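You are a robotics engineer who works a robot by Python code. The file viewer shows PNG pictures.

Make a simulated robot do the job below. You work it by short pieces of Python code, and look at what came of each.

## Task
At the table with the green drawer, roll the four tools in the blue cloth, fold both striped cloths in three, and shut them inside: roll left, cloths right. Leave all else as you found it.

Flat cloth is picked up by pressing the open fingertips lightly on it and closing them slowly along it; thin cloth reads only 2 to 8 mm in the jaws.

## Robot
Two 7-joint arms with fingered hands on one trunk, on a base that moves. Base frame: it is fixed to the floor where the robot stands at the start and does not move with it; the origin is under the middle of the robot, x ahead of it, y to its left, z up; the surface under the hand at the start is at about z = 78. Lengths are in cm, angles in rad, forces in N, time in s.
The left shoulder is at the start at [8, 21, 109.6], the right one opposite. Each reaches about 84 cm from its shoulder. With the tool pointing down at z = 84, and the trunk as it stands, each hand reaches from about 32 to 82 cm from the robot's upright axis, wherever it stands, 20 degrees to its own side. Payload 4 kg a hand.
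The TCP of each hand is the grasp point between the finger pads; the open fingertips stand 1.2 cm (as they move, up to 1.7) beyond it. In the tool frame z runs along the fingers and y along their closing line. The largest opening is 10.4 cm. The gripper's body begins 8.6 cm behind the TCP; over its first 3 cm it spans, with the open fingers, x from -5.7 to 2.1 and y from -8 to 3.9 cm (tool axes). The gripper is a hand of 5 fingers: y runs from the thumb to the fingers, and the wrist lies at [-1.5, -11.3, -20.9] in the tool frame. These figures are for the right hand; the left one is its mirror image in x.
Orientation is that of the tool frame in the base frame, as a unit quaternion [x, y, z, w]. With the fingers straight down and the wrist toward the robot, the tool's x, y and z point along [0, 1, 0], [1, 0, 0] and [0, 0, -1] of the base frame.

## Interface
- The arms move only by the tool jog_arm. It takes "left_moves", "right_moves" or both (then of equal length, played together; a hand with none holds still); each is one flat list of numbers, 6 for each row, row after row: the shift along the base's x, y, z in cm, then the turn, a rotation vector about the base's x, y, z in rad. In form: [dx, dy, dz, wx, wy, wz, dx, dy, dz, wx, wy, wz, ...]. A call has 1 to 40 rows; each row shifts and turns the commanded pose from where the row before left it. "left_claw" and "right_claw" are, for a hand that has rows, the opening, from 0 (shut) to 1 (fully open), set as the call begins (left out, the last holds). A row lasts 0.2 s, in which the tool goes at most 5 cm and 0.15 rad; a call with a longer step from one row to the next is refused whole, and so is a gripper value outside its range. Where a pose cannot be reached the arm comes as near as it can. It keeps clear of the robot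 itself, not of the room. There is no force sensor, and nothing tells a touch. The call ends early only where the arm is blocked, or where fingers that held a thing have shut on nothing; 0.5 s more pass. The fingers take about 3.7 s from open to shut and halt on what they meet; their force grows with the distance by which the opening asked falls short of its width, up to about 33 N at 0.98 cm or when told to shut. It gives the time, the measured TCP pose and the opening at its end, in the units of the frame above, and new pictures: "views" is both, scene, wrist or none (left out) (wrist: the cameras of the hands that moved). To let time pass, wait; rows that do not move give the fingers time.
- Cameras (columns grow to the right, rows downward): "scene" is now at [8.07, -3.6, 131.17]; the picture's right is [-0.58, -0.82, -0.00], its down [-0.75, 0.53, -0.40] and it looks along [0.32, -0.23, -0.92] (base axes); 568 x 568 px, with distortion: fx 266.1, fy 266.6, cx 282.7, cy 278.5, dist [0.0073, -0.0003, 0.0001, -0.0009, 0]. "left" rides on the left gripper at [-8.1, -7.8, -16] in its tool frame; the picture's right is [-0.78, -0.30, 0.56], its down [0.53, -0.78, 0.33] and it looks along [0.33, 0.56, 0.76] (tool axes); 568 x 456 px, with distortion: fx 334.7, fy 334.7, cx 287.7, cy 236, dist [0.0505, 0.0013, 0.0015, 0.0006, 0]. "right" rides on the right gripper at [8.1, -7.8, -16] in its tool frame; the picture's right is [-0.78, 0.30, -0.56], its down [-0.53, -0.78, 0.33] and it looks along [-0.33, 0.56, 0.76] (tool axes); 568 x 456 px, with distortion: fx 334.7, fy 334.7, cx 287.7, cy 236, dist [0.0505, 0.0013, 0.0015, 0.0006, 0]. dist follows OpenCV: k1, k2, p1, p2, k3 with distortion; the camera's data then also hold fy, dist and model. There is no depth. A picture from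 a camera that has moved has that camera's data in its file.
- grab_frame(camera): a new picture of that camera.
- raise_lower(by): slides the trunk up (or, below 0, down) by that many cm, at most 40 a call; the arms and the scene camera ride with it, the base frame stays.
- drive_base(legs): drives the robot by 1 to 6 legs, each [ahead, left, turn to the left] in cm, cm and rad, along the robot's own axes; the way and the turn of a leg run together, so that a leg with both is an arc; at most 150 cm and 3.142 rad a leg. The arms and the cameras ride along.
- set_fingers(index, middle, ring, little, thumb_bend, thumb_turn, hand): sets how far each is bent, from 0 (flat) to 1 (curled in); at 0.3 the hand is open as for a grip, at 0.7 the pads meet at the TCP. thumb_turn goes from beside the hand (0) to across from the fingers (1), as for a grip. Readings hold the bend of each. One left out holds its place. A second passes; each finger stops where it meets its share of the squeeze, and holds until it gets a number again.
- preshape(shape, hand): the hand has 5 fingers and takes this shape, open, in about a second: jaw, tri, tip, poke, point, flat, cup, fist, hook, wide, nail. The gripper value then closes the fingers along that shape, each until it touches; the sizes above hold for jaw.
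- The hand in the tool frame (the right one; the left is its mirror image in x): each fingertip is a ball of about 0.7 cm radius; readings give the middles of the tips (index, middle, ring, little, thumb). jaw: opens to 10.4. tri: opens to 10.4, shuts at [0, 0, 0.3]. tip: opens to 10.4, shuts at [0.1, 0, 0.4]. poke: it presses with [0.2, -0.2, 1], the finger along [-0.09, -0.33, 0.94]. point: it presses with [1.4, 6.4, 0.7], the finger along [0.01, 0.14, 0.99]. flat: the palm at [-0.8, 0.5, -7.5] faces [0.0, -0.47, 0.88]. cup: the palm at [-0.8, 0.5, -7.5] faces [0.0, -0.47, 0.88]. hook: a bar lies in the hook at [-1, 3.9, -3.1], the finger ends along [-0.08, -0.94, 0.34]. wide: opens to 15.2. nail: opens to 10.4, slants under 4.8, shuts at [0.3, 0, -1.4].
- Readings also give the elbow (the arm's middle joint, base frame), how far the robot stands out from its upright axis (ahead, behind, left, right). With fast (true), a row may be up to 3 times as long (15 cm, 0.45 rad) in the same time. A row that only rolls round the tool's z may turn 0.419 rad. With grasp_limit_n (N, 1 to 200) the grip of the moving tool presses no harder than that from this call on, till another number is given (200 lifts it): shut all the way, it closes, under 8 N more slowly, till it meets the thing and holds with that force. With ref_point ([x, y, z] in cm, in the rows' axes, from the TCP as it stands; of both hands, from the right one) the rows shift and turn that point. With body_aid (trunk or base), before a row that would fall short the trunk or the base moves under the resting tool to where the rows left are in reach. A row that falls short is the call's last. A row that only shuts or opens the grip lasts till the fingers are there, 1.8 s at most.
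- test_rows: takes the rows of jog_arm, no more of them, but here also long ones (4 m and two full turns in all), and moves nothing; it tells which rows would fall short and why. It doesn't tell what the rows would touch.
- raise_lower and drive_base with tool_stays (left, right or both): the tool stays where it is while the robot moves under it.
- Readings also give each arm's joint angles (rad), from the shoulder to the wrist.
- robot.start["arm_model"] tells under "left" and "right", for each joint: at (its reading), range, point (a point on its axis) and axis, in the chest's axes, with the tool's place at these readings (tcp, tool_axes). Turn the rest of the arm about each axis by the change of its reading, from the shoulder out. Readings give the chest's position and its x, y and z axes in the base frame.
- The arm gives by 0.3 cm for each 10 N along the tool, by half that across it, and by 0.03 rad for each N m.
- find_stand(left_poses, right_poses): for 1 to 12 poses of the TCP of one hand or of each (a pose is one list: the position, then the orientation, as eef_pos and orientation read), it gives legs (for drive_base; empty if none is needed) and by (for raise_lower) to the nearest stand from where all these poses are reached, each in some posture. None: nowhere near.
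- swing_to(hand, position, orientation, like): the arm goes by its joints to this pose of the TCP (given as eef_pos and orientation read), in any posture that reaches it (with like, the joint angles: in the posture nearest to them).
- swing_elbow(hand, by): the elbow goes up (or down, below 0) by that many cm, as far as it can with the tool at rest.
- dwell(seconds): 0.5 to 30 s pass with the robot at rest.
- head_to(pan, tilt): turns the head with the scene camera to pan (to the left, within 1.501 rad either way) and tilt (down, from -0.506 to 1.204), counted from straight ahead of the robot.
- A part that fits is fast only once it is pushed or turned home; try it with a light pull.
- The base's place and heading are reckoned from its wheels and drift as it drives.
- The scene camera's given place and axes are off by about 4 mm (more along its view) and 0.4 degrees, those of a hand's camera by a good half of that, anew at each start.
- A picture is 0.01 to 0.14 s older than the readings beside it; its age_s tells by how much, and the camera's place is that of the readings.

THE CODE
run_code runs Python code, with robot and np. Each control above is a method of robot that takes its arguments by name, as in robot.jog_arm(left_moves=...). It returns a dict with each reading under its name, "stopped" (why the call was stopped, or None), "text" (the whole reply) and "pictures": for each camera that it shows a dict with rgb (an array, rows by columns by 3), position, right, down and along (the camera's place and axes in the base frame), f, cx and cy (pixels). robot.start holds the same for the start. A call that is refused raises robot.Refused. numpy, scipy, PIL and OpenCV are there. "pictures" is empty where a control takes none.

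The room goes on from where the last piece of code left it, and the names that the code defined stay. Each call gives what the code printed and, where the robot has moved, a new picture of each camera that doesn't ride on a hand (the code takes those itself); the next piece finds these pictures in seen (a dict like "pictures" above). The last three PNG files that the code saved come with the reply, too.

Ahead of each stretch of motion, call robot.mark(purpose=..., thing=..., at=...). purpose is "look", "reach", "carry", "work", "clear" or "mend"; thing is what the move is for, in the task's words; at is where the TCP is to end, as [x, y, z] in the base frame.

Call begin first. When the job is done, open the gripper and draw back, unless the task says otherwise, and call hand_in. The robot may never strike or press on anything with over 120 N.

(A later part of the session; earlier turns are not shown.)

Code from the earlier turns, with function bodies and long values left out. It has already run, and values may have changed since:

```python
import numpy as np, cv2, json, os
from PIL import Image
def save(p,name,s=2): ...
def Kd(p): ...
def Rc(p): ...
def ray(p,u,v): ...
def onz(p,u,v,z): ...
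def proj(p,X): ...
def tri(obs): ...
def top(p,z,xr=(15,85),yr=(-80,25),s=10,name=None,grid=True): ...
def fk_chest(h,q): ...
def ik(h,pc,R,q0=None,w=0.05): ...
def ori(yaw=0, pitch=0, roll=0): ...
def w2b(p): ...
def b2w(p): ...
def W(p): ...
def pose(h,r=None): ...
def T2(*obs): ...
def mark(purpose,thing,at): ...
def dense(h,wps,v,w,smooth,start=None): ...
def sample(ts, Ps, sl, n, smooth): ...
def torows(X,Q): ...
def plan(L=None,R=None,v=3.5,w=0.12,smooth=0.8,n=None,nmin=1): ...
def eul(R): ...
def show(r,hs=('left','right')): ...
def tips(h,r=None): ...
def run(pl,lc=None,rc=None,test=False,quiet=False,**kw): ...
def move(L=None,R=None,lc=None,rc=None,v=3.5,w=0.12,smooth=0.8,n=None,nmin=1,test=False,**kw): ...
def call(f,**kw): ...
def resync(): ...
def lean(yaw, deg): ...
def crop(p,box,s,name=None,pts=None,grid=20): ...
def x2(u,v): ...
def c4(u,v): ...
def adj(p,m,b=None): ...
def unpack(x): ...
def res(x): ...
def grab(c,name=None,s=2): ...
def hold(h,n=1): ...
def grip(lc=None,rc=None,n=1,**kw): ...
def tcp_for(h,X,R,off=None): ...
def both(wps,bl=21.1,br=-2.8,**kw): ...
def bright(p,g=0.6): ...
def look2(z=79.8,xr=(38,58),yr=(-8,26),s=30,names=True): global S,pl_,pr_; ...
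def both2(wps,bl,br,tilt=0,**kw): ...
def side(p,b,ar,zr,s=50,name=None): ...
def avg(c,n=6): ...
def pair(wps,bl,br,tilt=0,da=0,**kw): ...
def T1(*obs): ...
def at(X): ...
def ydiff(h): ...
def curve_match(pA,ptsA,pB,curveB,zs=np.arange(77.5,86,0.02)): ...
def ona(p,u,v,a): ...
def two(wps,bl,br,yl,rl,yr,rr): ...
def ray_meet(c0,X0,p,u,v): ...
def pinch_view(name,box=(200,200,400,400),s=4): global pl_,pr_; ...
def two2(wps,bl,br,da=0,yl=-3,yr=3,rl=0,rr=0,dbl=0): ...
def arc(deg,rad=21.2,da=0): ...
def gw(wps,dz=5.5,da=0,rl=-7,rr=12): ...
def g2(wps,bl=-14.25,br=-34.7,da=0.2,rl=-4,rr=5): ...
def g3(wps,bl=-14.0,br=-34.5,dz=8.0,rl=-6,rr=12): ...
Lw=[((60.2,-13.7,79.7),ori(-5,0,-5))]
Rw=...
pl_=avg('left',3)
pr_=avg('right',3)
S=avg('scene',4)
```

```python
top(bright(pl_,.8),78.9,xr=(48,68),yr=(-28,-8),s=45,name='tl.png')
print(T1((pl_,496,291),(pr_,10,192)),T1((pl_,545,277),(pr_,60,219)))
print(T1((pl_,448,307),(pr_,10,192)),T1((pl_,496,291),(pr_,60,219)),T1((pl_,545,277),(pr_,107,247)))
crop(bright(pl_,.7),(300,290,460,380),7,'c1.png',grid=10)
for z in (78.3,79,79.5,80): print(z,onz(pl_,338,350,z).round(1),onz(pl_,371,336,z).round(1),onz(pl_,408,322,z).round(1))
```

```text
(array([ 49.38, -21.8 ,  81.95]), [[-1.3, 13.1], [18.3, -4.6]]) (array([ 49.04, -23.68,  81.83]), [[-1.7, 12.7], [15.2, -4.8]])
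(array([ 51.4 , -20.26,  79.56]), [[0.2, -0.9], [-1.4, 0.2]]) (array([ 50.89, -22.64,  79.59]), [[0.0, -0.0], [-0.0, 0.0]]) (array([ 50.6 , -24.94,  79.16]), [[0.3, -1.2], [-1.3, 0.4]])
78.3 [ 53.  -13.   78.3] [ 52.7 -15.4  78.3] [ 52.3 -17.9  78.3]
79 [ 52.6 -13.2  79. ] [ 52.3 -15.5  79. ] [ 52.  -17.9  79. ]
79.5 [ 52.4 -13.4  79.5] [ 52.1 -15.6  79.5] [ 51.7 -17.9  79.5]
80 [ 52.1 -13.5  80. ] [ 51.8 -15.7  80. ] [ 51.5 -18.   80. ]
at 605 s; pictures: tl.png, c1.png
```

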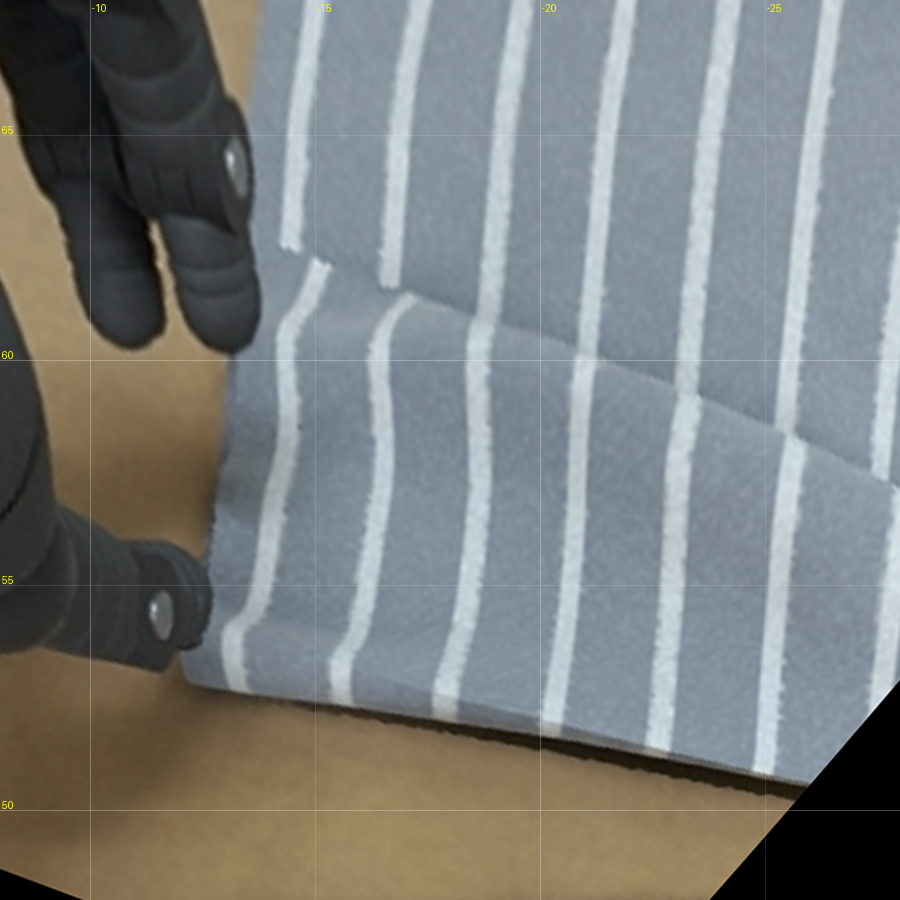

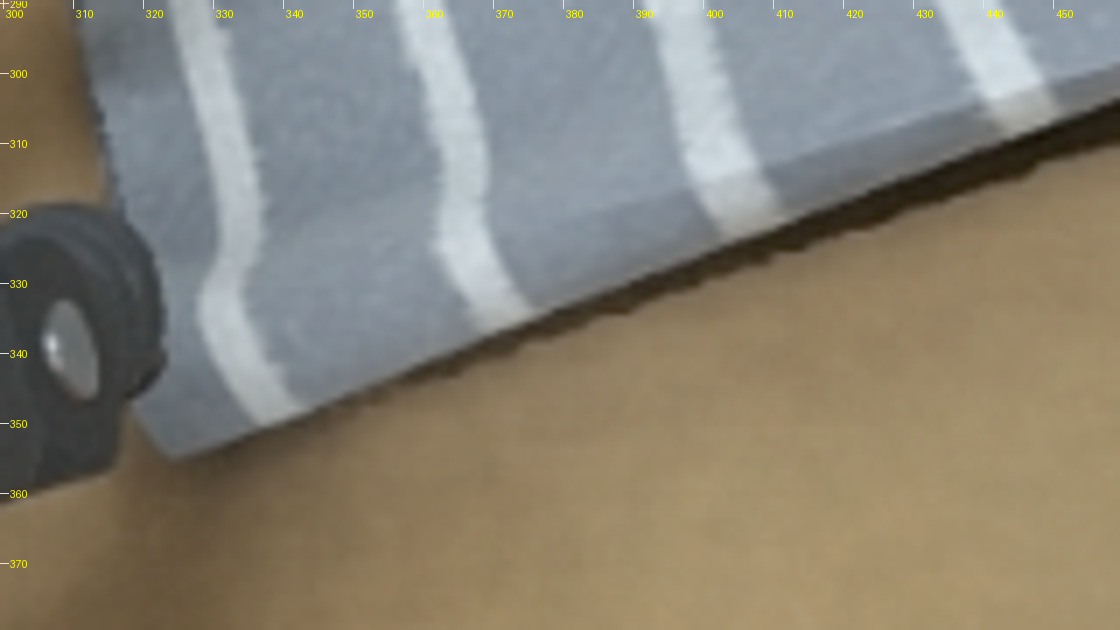

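```python
RL2=ori(-8,11,-4)
r=move(L=[((53.3,-14.4,82),RL2,1.2),((53.2,-14.6,79.45),RL2,1.0)],lc=2.6)
print(tips('left'))
a=grab('left')
r=grip(lc=0,n=7,grasp_limit_n=7); print(ydiff('left'),ydiff('right'))
pl_=grab('left')
A=crop(bright(a,.75),(220,200,420,400),3); B=crop(bright(pl_,.75),(220,200,420,400),3)
Image.fromarray(np.hstack([np.array(A),np.array(B)])).save('c1.png')
```

```text
left at [ 53.16 -14.56  79.58] cmd-err [-0.04  0.04  0.13] ypr [-7.8 11.1 -3.9] rot-err 0.005 gap 2.69 tri elbow [10. -2. 92.] q [-0.15 -0.1  -0.12  1.79 -0.08 -0.86  0.18]
t 606.7 stopped None chest [  6.8 -24.  121.7]
[[ 55.07 -15.72  79.58]
 [ 55.26 -13.99  79.55]
 [ 51.8  -11.46  84.64]
 [ 51.8  -10.2   85.12]
 [ 51.23 -14.4   78.99]]
left at [ 53.17 -14.59  79.52] cmd-err [-0.03  0.01  0.07] ypr [-7.8 11.2 -4. ] rot-err 0.005 gap 0.0 tri elbow [10. -2. 92.] q [-0.15 -0.1  -0.12  1.79 -0.08 -0.86  0.18]
t 610.0 stopped None chest [  6.8 -24.  121.7]
1.09 1.2
at 610 s; pictures: scene, c1.png
```

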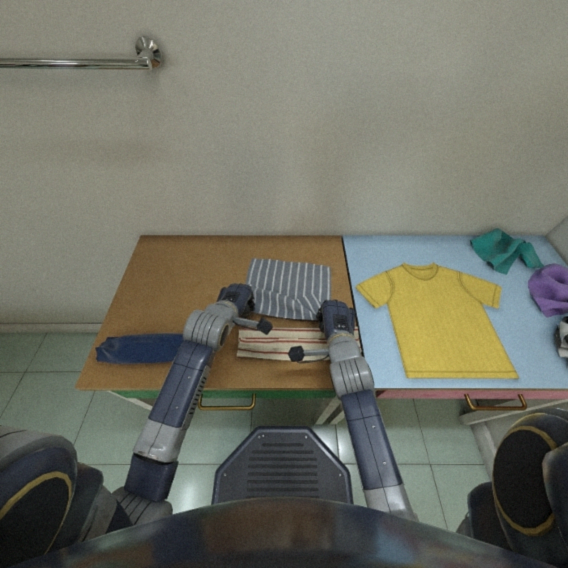

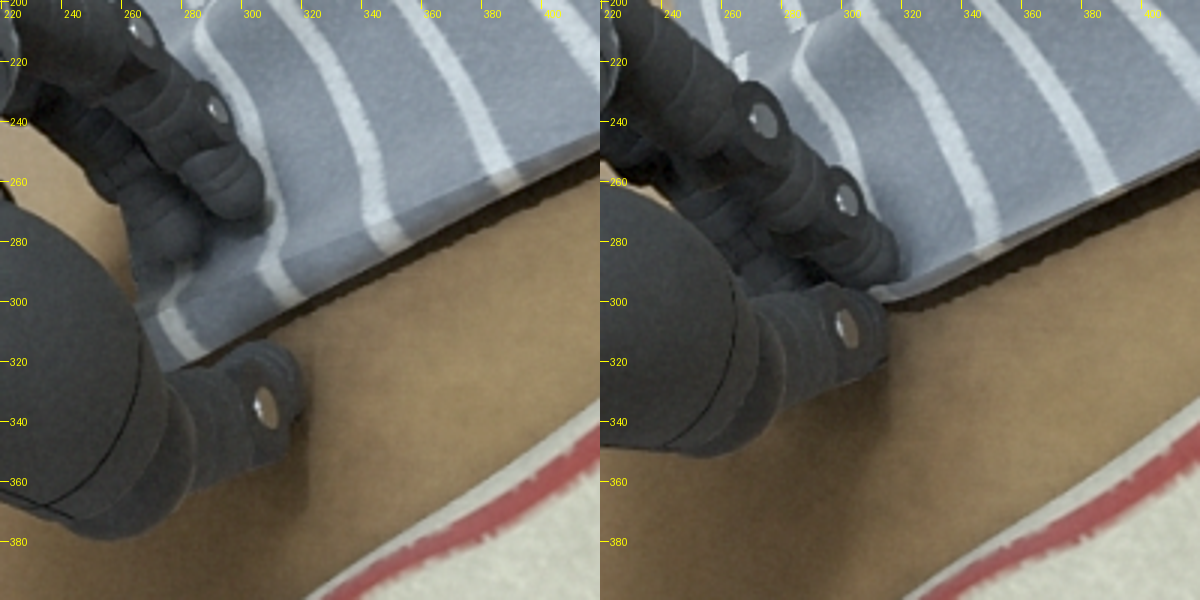

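```python
Lw=[((53.6,-14.7,82),ori(-8,12,-5),1.0),((56,-15.0,86.5),ori(-8,12,-6)),((59.5,-15.5,90.3),ori(-8,10,-6)),((61.3,-15.8,91.6),ori(-8,8,-6))]
Rw=[((50.7,-34.5,82.8),ori(-5,24,8),1.0),((53,-34.8,87),ori(-6,18,8)),((56.4,-35.3,90.6),ori(-7,12,8)),((58.2,-35.6,91.8),ori(-8,8,8))]
mark('work','grey striped cloth',(61.3,-15.8,91.6))
r=move(L=Lw,R=Rw,v=1.5); print(ydiff('left'),ydiff('right'))
pl_=grab('left'); pr_=grab('right'); S=avg('scene',3)
save(bright(pl_,.8),'left.png'); save(bright(pr_,.8),'right.png'); crop(bright(S,.8),(200,210,370,340),6,'c1.png')
```

```text
left at [ 61.24 -15.8   91.52] cmd-err [-0.06  0.   -0.08] ypr [-8.1  7.9 -6. ] rot-err 0.002 gap 0.0 tri elbow [24. -4. 93.] q [-0.14  0.38 -0.1   1.75  0.04 -1.33  0.15]
right at [ 58.18 -35.65  91.85] cmd-err [-0.02 -0.05  0.05] ypr [-8.   7.8  7.8] rot-err 0.005 gap 0.0 tri elbow [ 22. -50.  93.] q [ 0.4   0.35 -0.77  1.9  -0.07 -1.42  0.62]
t 613.0 stopped None chest [  7.  -24.  121.7]
1.07 1.2
at 613 s; pictures: scene, left.png, right.png, c1.png
```

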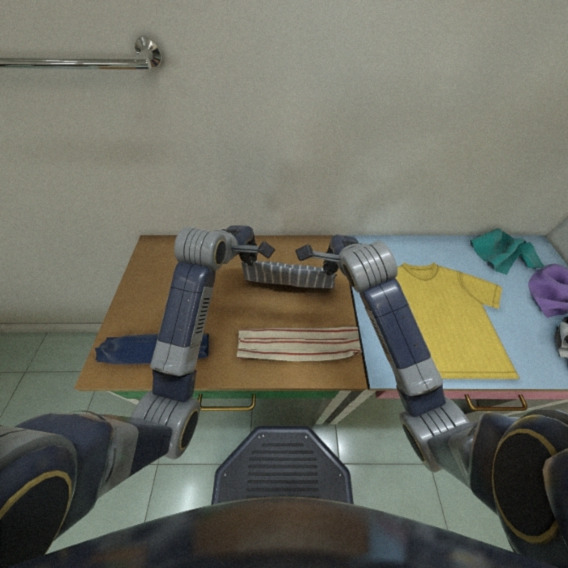

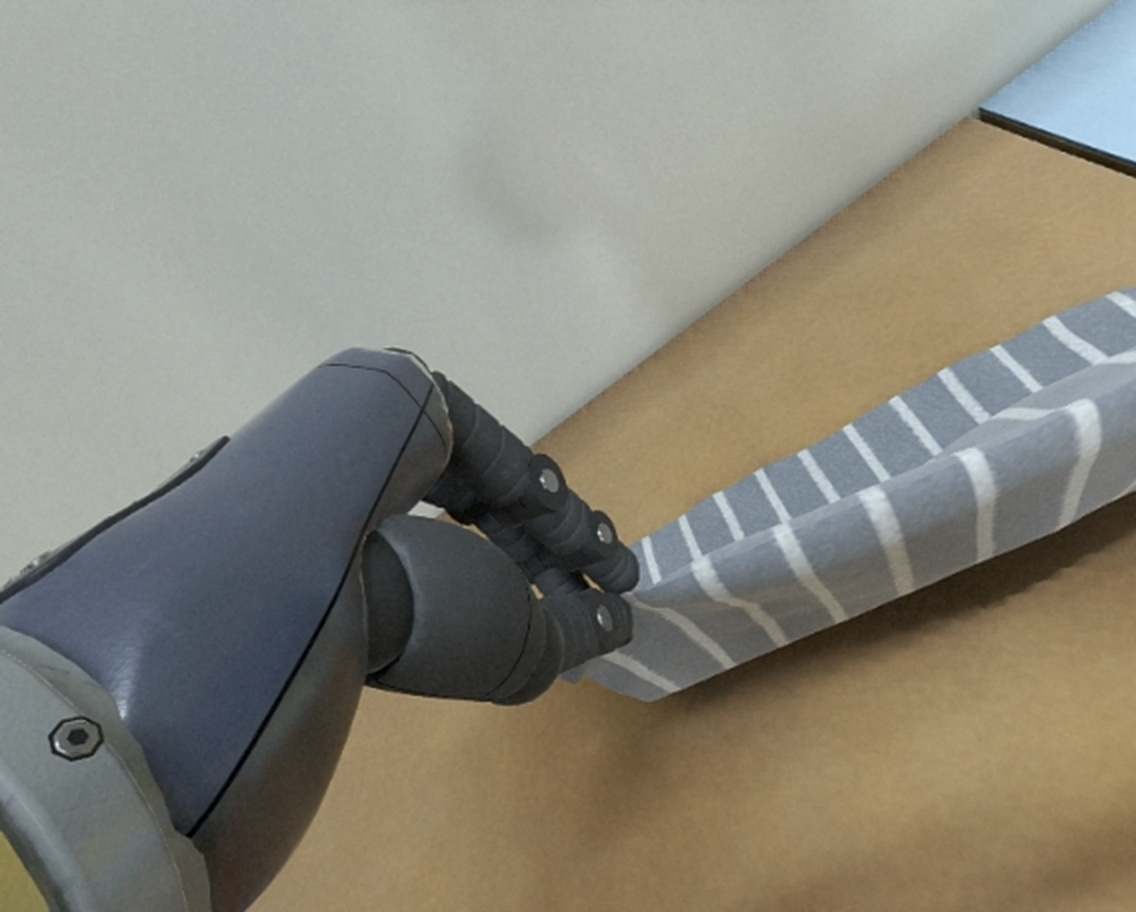

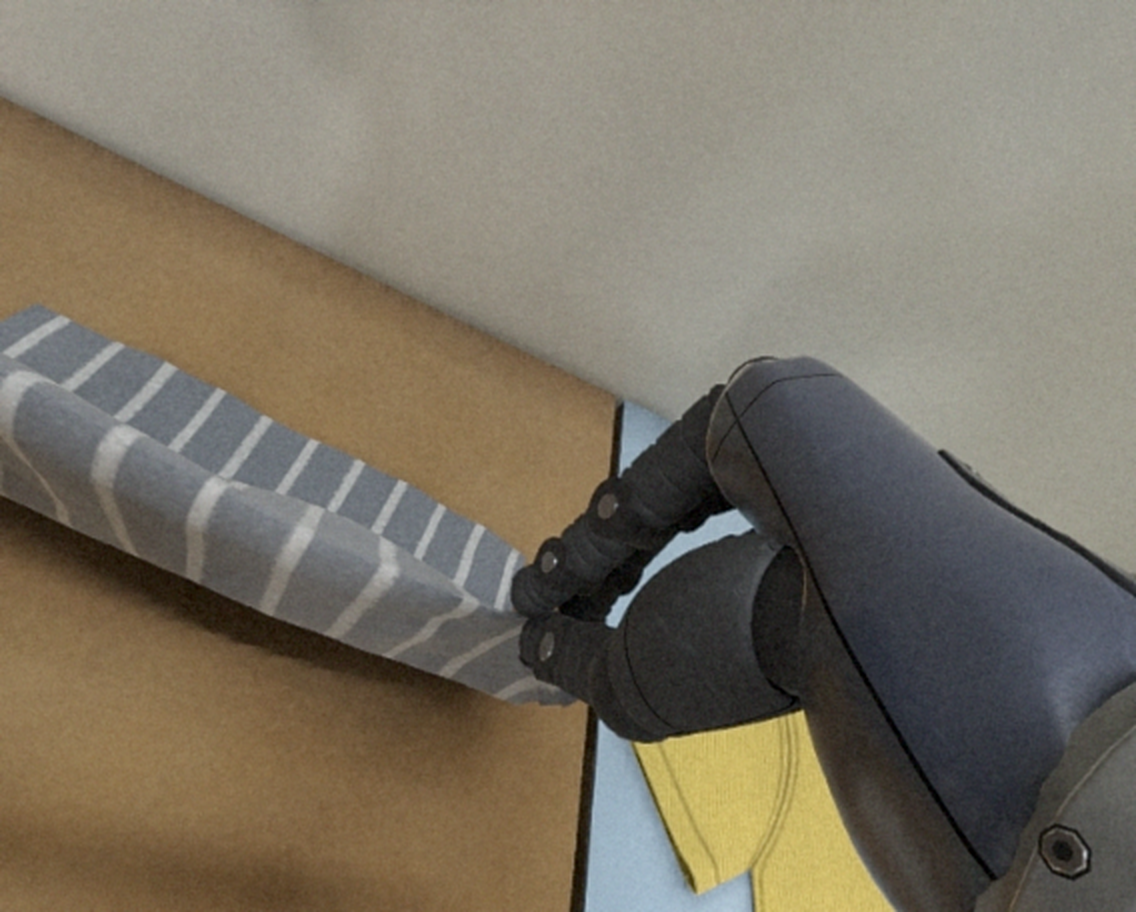

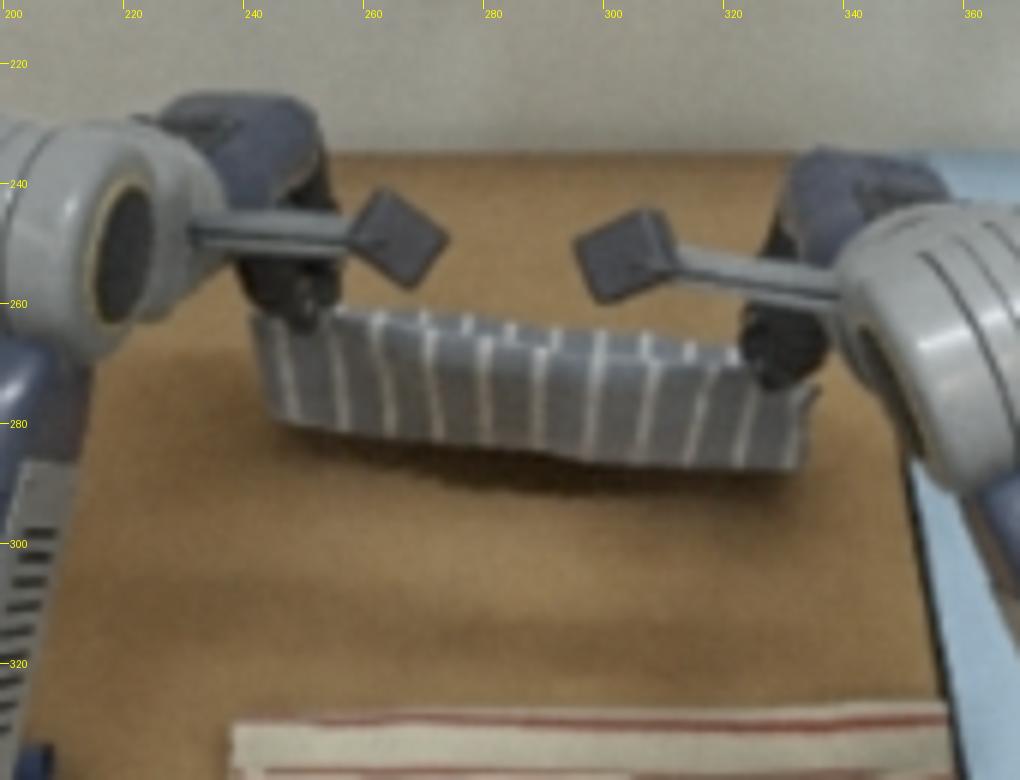

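```python
Lw=[((58.8,-15.4,89.8),ori(-8,8,-6)),((55.8,-15.0,86.3),ori(-8,8,-6))]
Rw=[((55.7,-35.2,90.0),ori(-8,8,8)),((52.7,-34.8,86.5),ori(-8,8,8))]
mark('look','grey striped cloth',(55.8,-15.0,86.3))
r=move(L=Lw,R=Rw,v=1.5); print(ydiff('left'),ydiff('right'))
pl_=grab('left'); pr_=grab('right'); S=avg('scene',3)
save(bright(pl_,.8),'left.png'); save(bright(pr_,.8),'right.png'); crop(bright(S,.8),(200,210,370,340),6,'c1.png')
```

```text
left at [ 55.79 -14.96  86.17] cmd-err [-0.01  0.04 -0.13] ypr [-8.1  7.9 -6. ] rot-err 0.002 gap 0.0 tri elbow [16. -3. 92.] q [-0.13  0.11 -0.1   1.86  0.01 -1.18  0.14]
right at [ 52.67 -34.81  86.54] cmd-err [-0.03 -0.01  0.04] ypr [-8.   7.9  7.8] rot-err 0.003 gap 0.0 tri elbow [ 13. -46.  92.] q [ 0.46 -0.   -0.8   1.98 -0.26 -1.22  0.52]
t 615.2 stopped None chest [  6.9 -24.  121.7]
1.07 1.2
at 615 s; pictures: scene, left.png, right.png, c1.png
```

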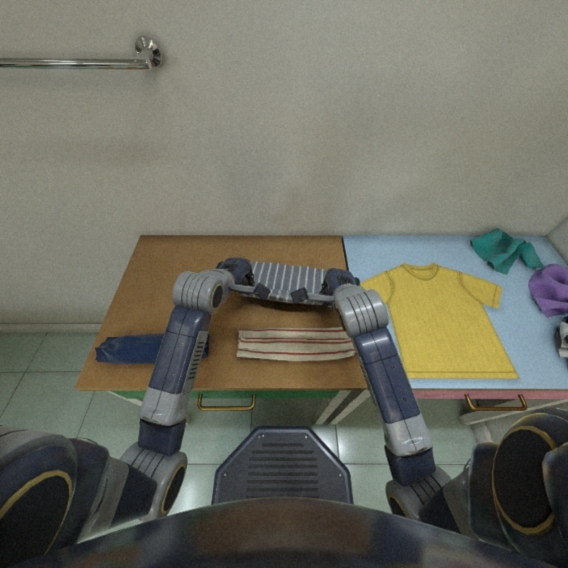

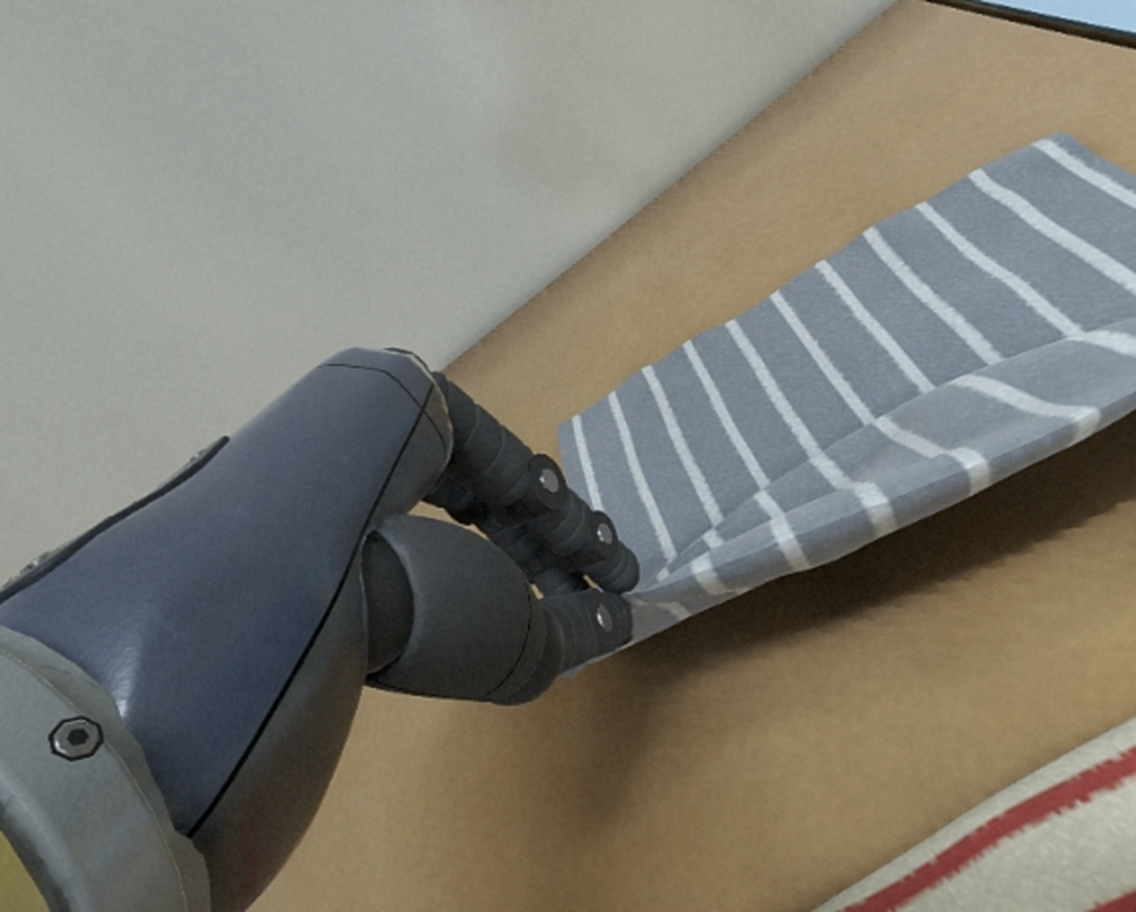

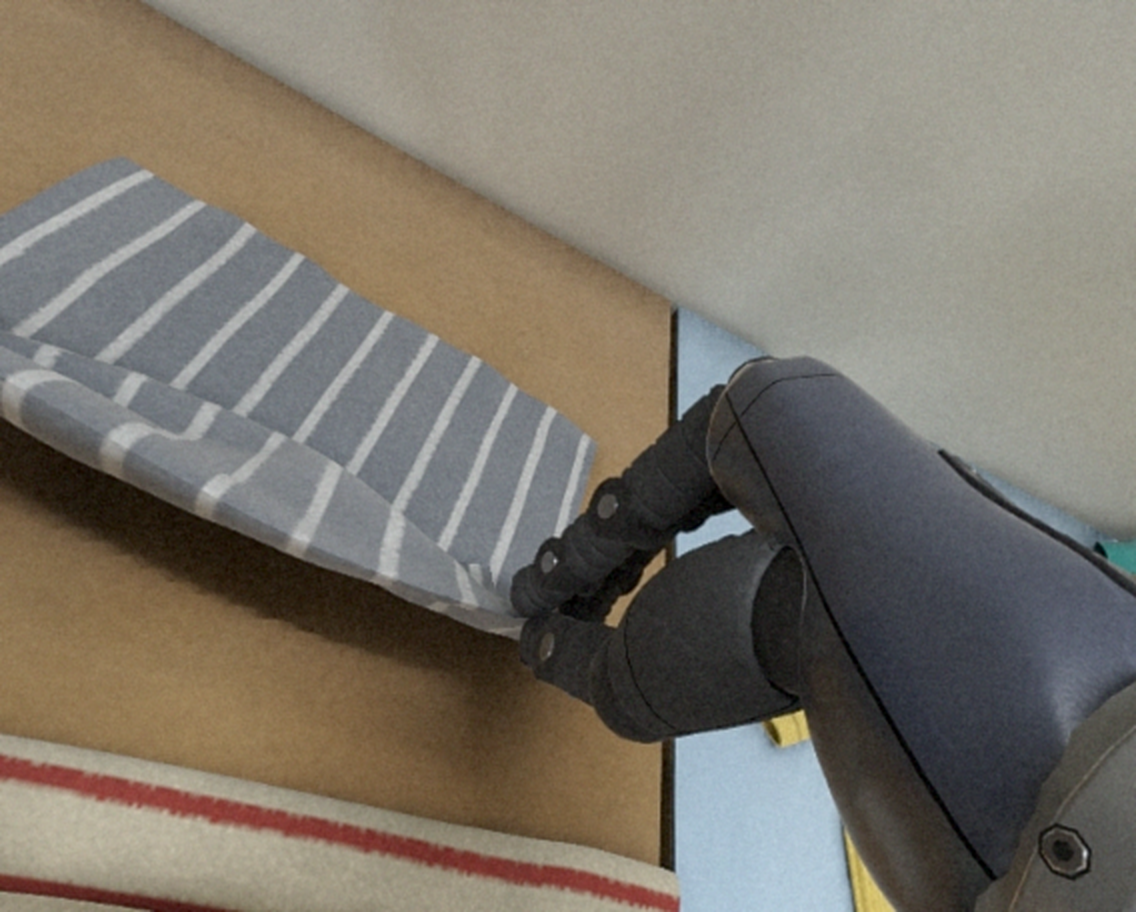

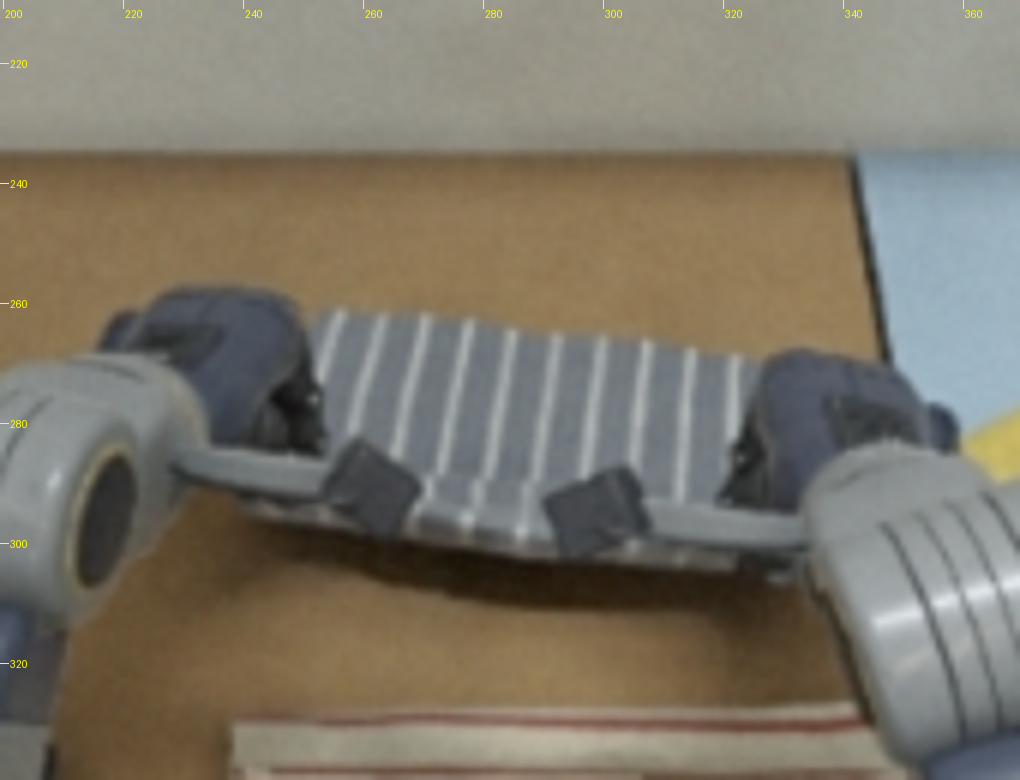

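```python
pl_=avg('left',3); pr_=avg('right',3)
L_={3:(355,267),4:(382,246),5:(410,228),6:(437,210),7:(478,189),8:(537,166)}
R_={4:(24,174),5:(67,189),6:(105,203),7:(139,218),8:(167,232),9:(198,256)}
for k in range(4,9):
    for j in (k-1,k,k+1):
        if j in R_: print(k,j,T1((pl_,*L_[k]),(pr_,*R_[j])))
crop(bright(pr_,.7),(130,210,290,330),7,'c1.png',grid=10)
```

```text
4 4 (array([ 54.87, -20.75,  86.15]), [[1.2, 1.7], [1.1, -2.0]])
4 5 (array([ 58.36, -21.  ,  81.05]), [[0.2, 0.3], [0.1, -0.3]])
5 4 (array([ 52.83, -21.98,  89.15]), [[1.7, 2.4], [1.5, -2.7]])
5 5 (array([ 54.99, -22.49,  85.98]), [[0.7, 0.9], [0.5, -1.0]])
5 6 (array([ 58.37, -23.29,  80.99]), [[-0.1, -0.2], [-0.2, 0.2]])
6 5 (array([ 53.04, -23.36,  88.86]), [[1.3, 1.8], [1.0, -2.0]])
6 6 (array([ 55.2 , -24.2 ,  85.66]), [[0.5, 0.7], [0.3, -0.7]])
6 7 (array([ 58.62, -25.54,  80.47]), [[0.4, 0.5], [0.2, -0.5]])
7 6 (array([ 52.61, -24.91,  89.32]), [[-0.1, -0.2], [-0.2, 0.2]])
7 7 (array([ 54.49, -26.06,  86.39]), [[-0.3, -0.4], [-0.3, 0.4]])
7 8 (array([ 57.04, -27.64,  82.33]), [[0.1, 0.1], [0.0, -0.1]])
8 7 (array([ 51.65, -26.39,  90.26]), [[-2.9, -4.2], [-2.4, 3.9]])
8 8 (array([ 52.94, -27.56,  88.1 ]), [[-2.5, -3.6], [-2.0, 3.3]])
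8 9 (array([ 55.33, -29.91,  83.62]), [[0.6, 0.7], [0.3, -0.6]])
at 615 s; pictures: c1.png
```

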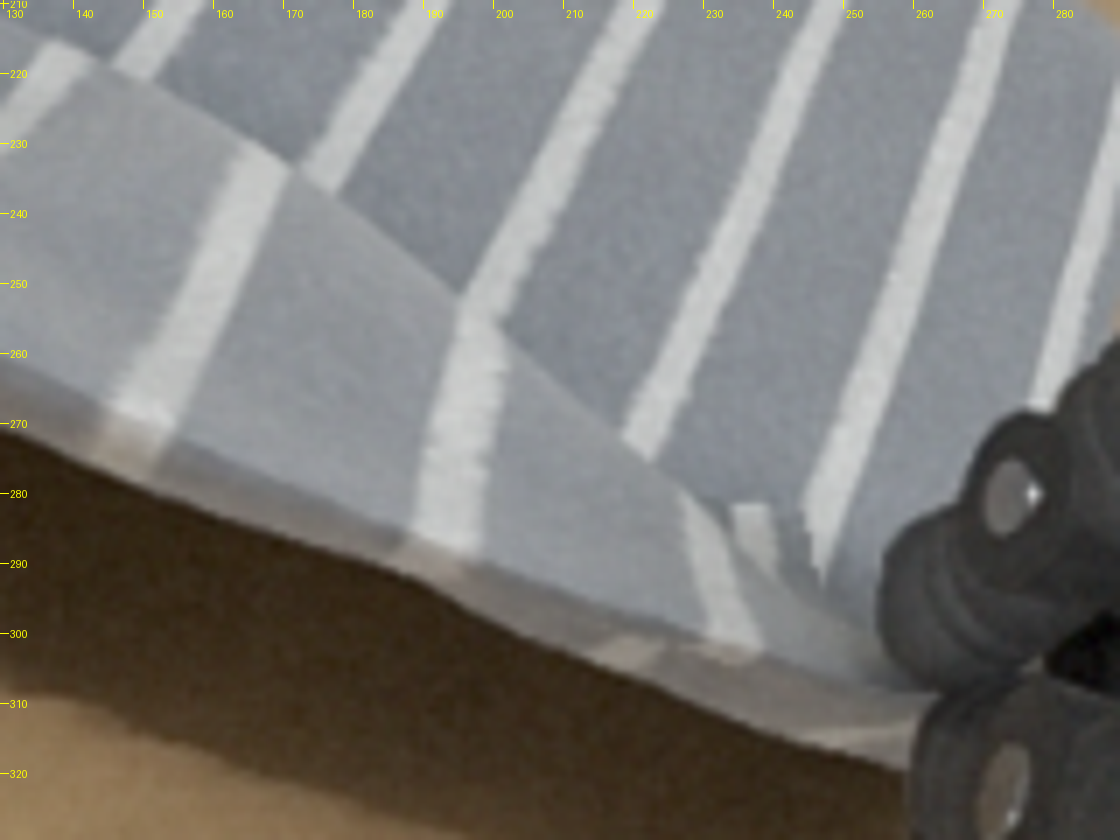

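```python
for h in ('left','right'):
    print(h, pose(h), ydiff(h))
```

```text
left (array([ 55.78847988, -14.95639372,  86.17      ]), array([[ 0.13997933,  0.98260971,  0.12199979],
       [ 0.9846574 , -0.1251763 , -0.12157592],
       [-0.10419019,  0.13714611, -0.98505601]])) 1.07
right (array([ 52.66715938, -34.81163631,  86.54      ]), array([[ 0.13787987,  0.97815632,  0.15556143],
       [ 0.98104143, -0.15647123,  0.11434367],
       [ 0.13618687,  0.13684651, -0.9811861 ]])) 1.2
at 615 s; pictures: none, as the robot has not moved
```

```python
S=avg('scene',5); PL=avg('left',5); PR=avg('right',5)
save(S,'s.png',2); save(PL,'l.png',2); save(PR,'r.png',2)
print(S['position'],PL['position'],PR['position'])
```

```text
[ 17.55872766 -24.21011055 144.22147697] [ 44.58158195 -19.99669786 101.86487351] [ 43.55525043 -27.46169642 102.39339367]
at 615 s; pictures: s.png, l.png, r.png
```

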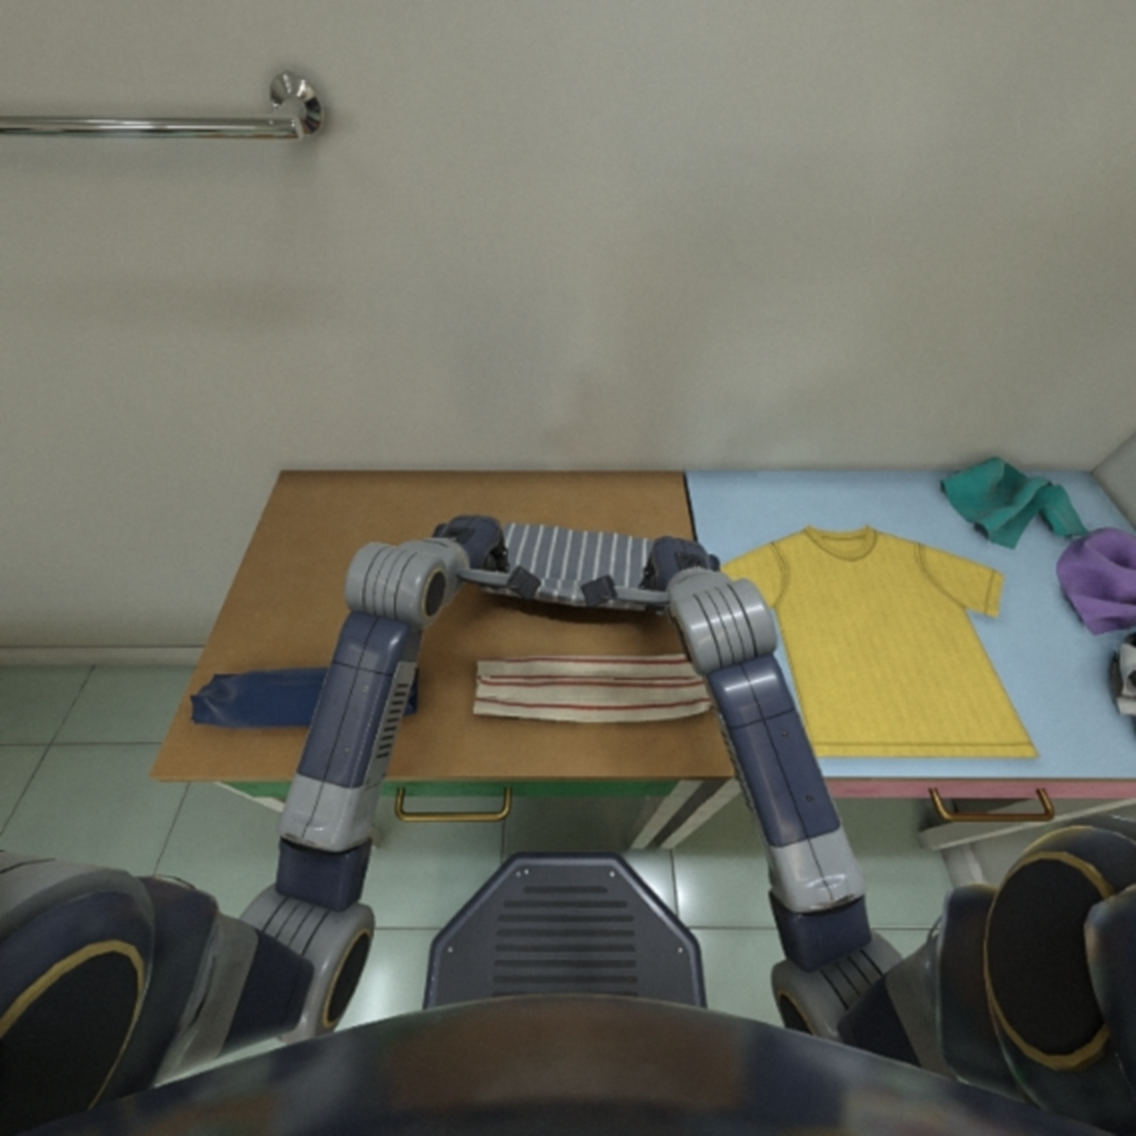

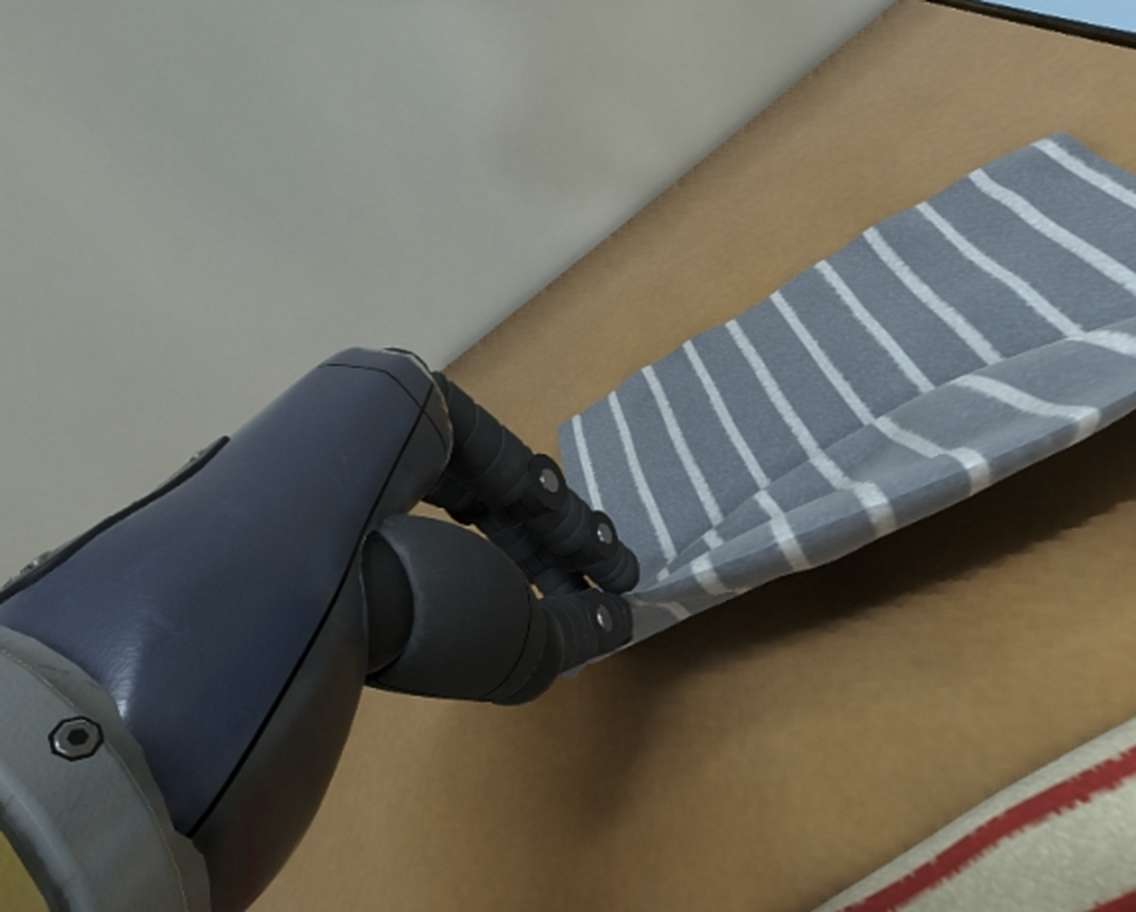

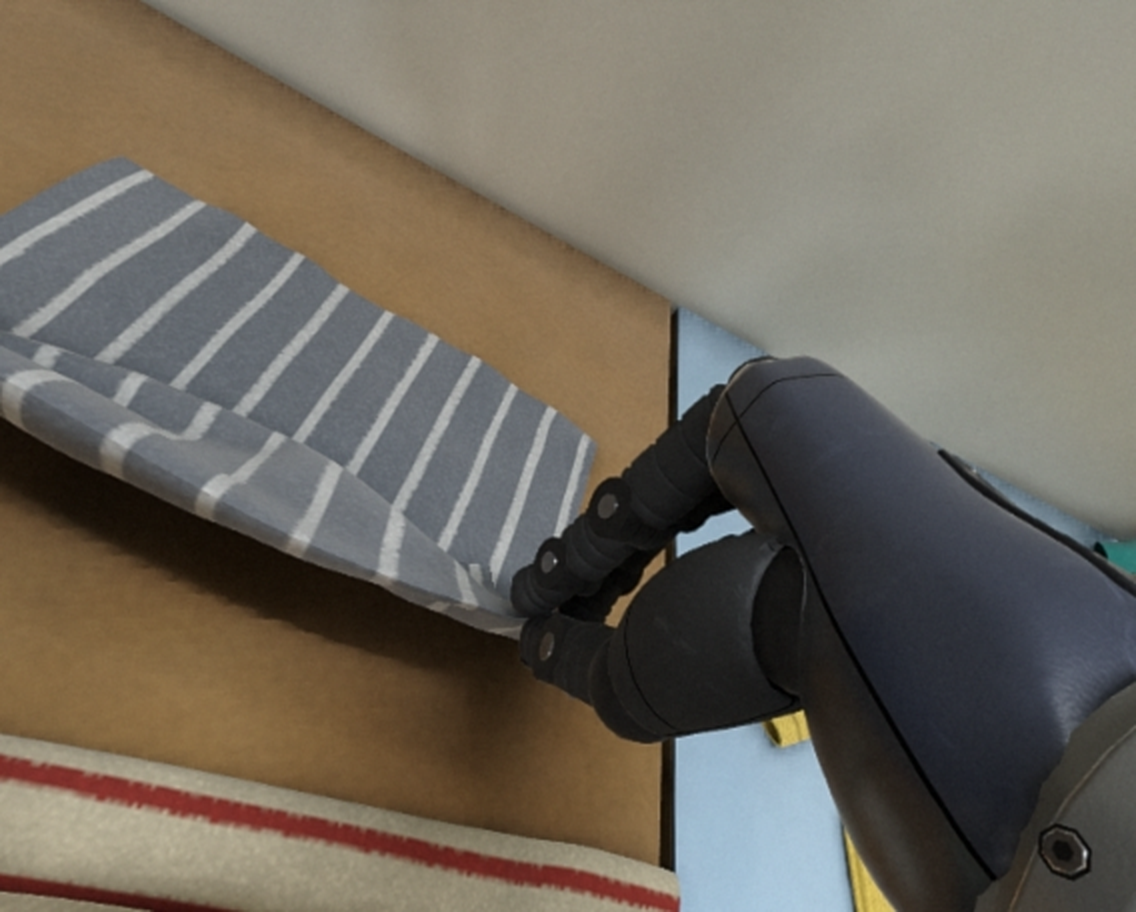

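```python
mark('work','grey striped cloth',(53.2,-14.7,82.0))
r=move(L=[((54.3,-14.8,84.2),ori(-8,10,-6)),((53.2,-14.7,82.0),ori(-8,12,-6))],
       R=[((51.4,-34.6,84.4),ori(-8,10,8)),((50.5,-34.5,82.2),ori(-8,12,8))],v=1.2)
print(ydiff('left'),ydiff('right'))
S=avg('scene',5); PL=avg('left',5); PR=avg('right',5)
save(PL,'l.png',2); save(PR,'r.png',2)
top(S,79,xr=(36,80),yr=(-50,-5),s=22,name='s.png')
```

```text
left at [ 53.15 -14.61  81.84] cmd-err [-0.05  0.09 -0.16] ypr [-8.1 11.7 -5.8] rot-err 0.007 gap 0.0 tri elbow [10. -2. 92.] q [-0.14 -0.09 -0.1   1.86 -0.02 -0.92  0.15]
right at [ 50.48 -34.46  82.25] cmd-err [-0.02  0.04  0.05] ypr [-7.8 11.8  8. ] rot-err 0.005 gap 0.0 tri elbow [  6. -42.  93.] q [ 0.5  -0.27 -0.75  1.94 -0.39 -0.9   0.45]
t 617.0 stopped None chest [  6.9 -24.  121.6]
1.04 1.2
at 617 s; pictures: scene, l.png, r.png, s.png
```

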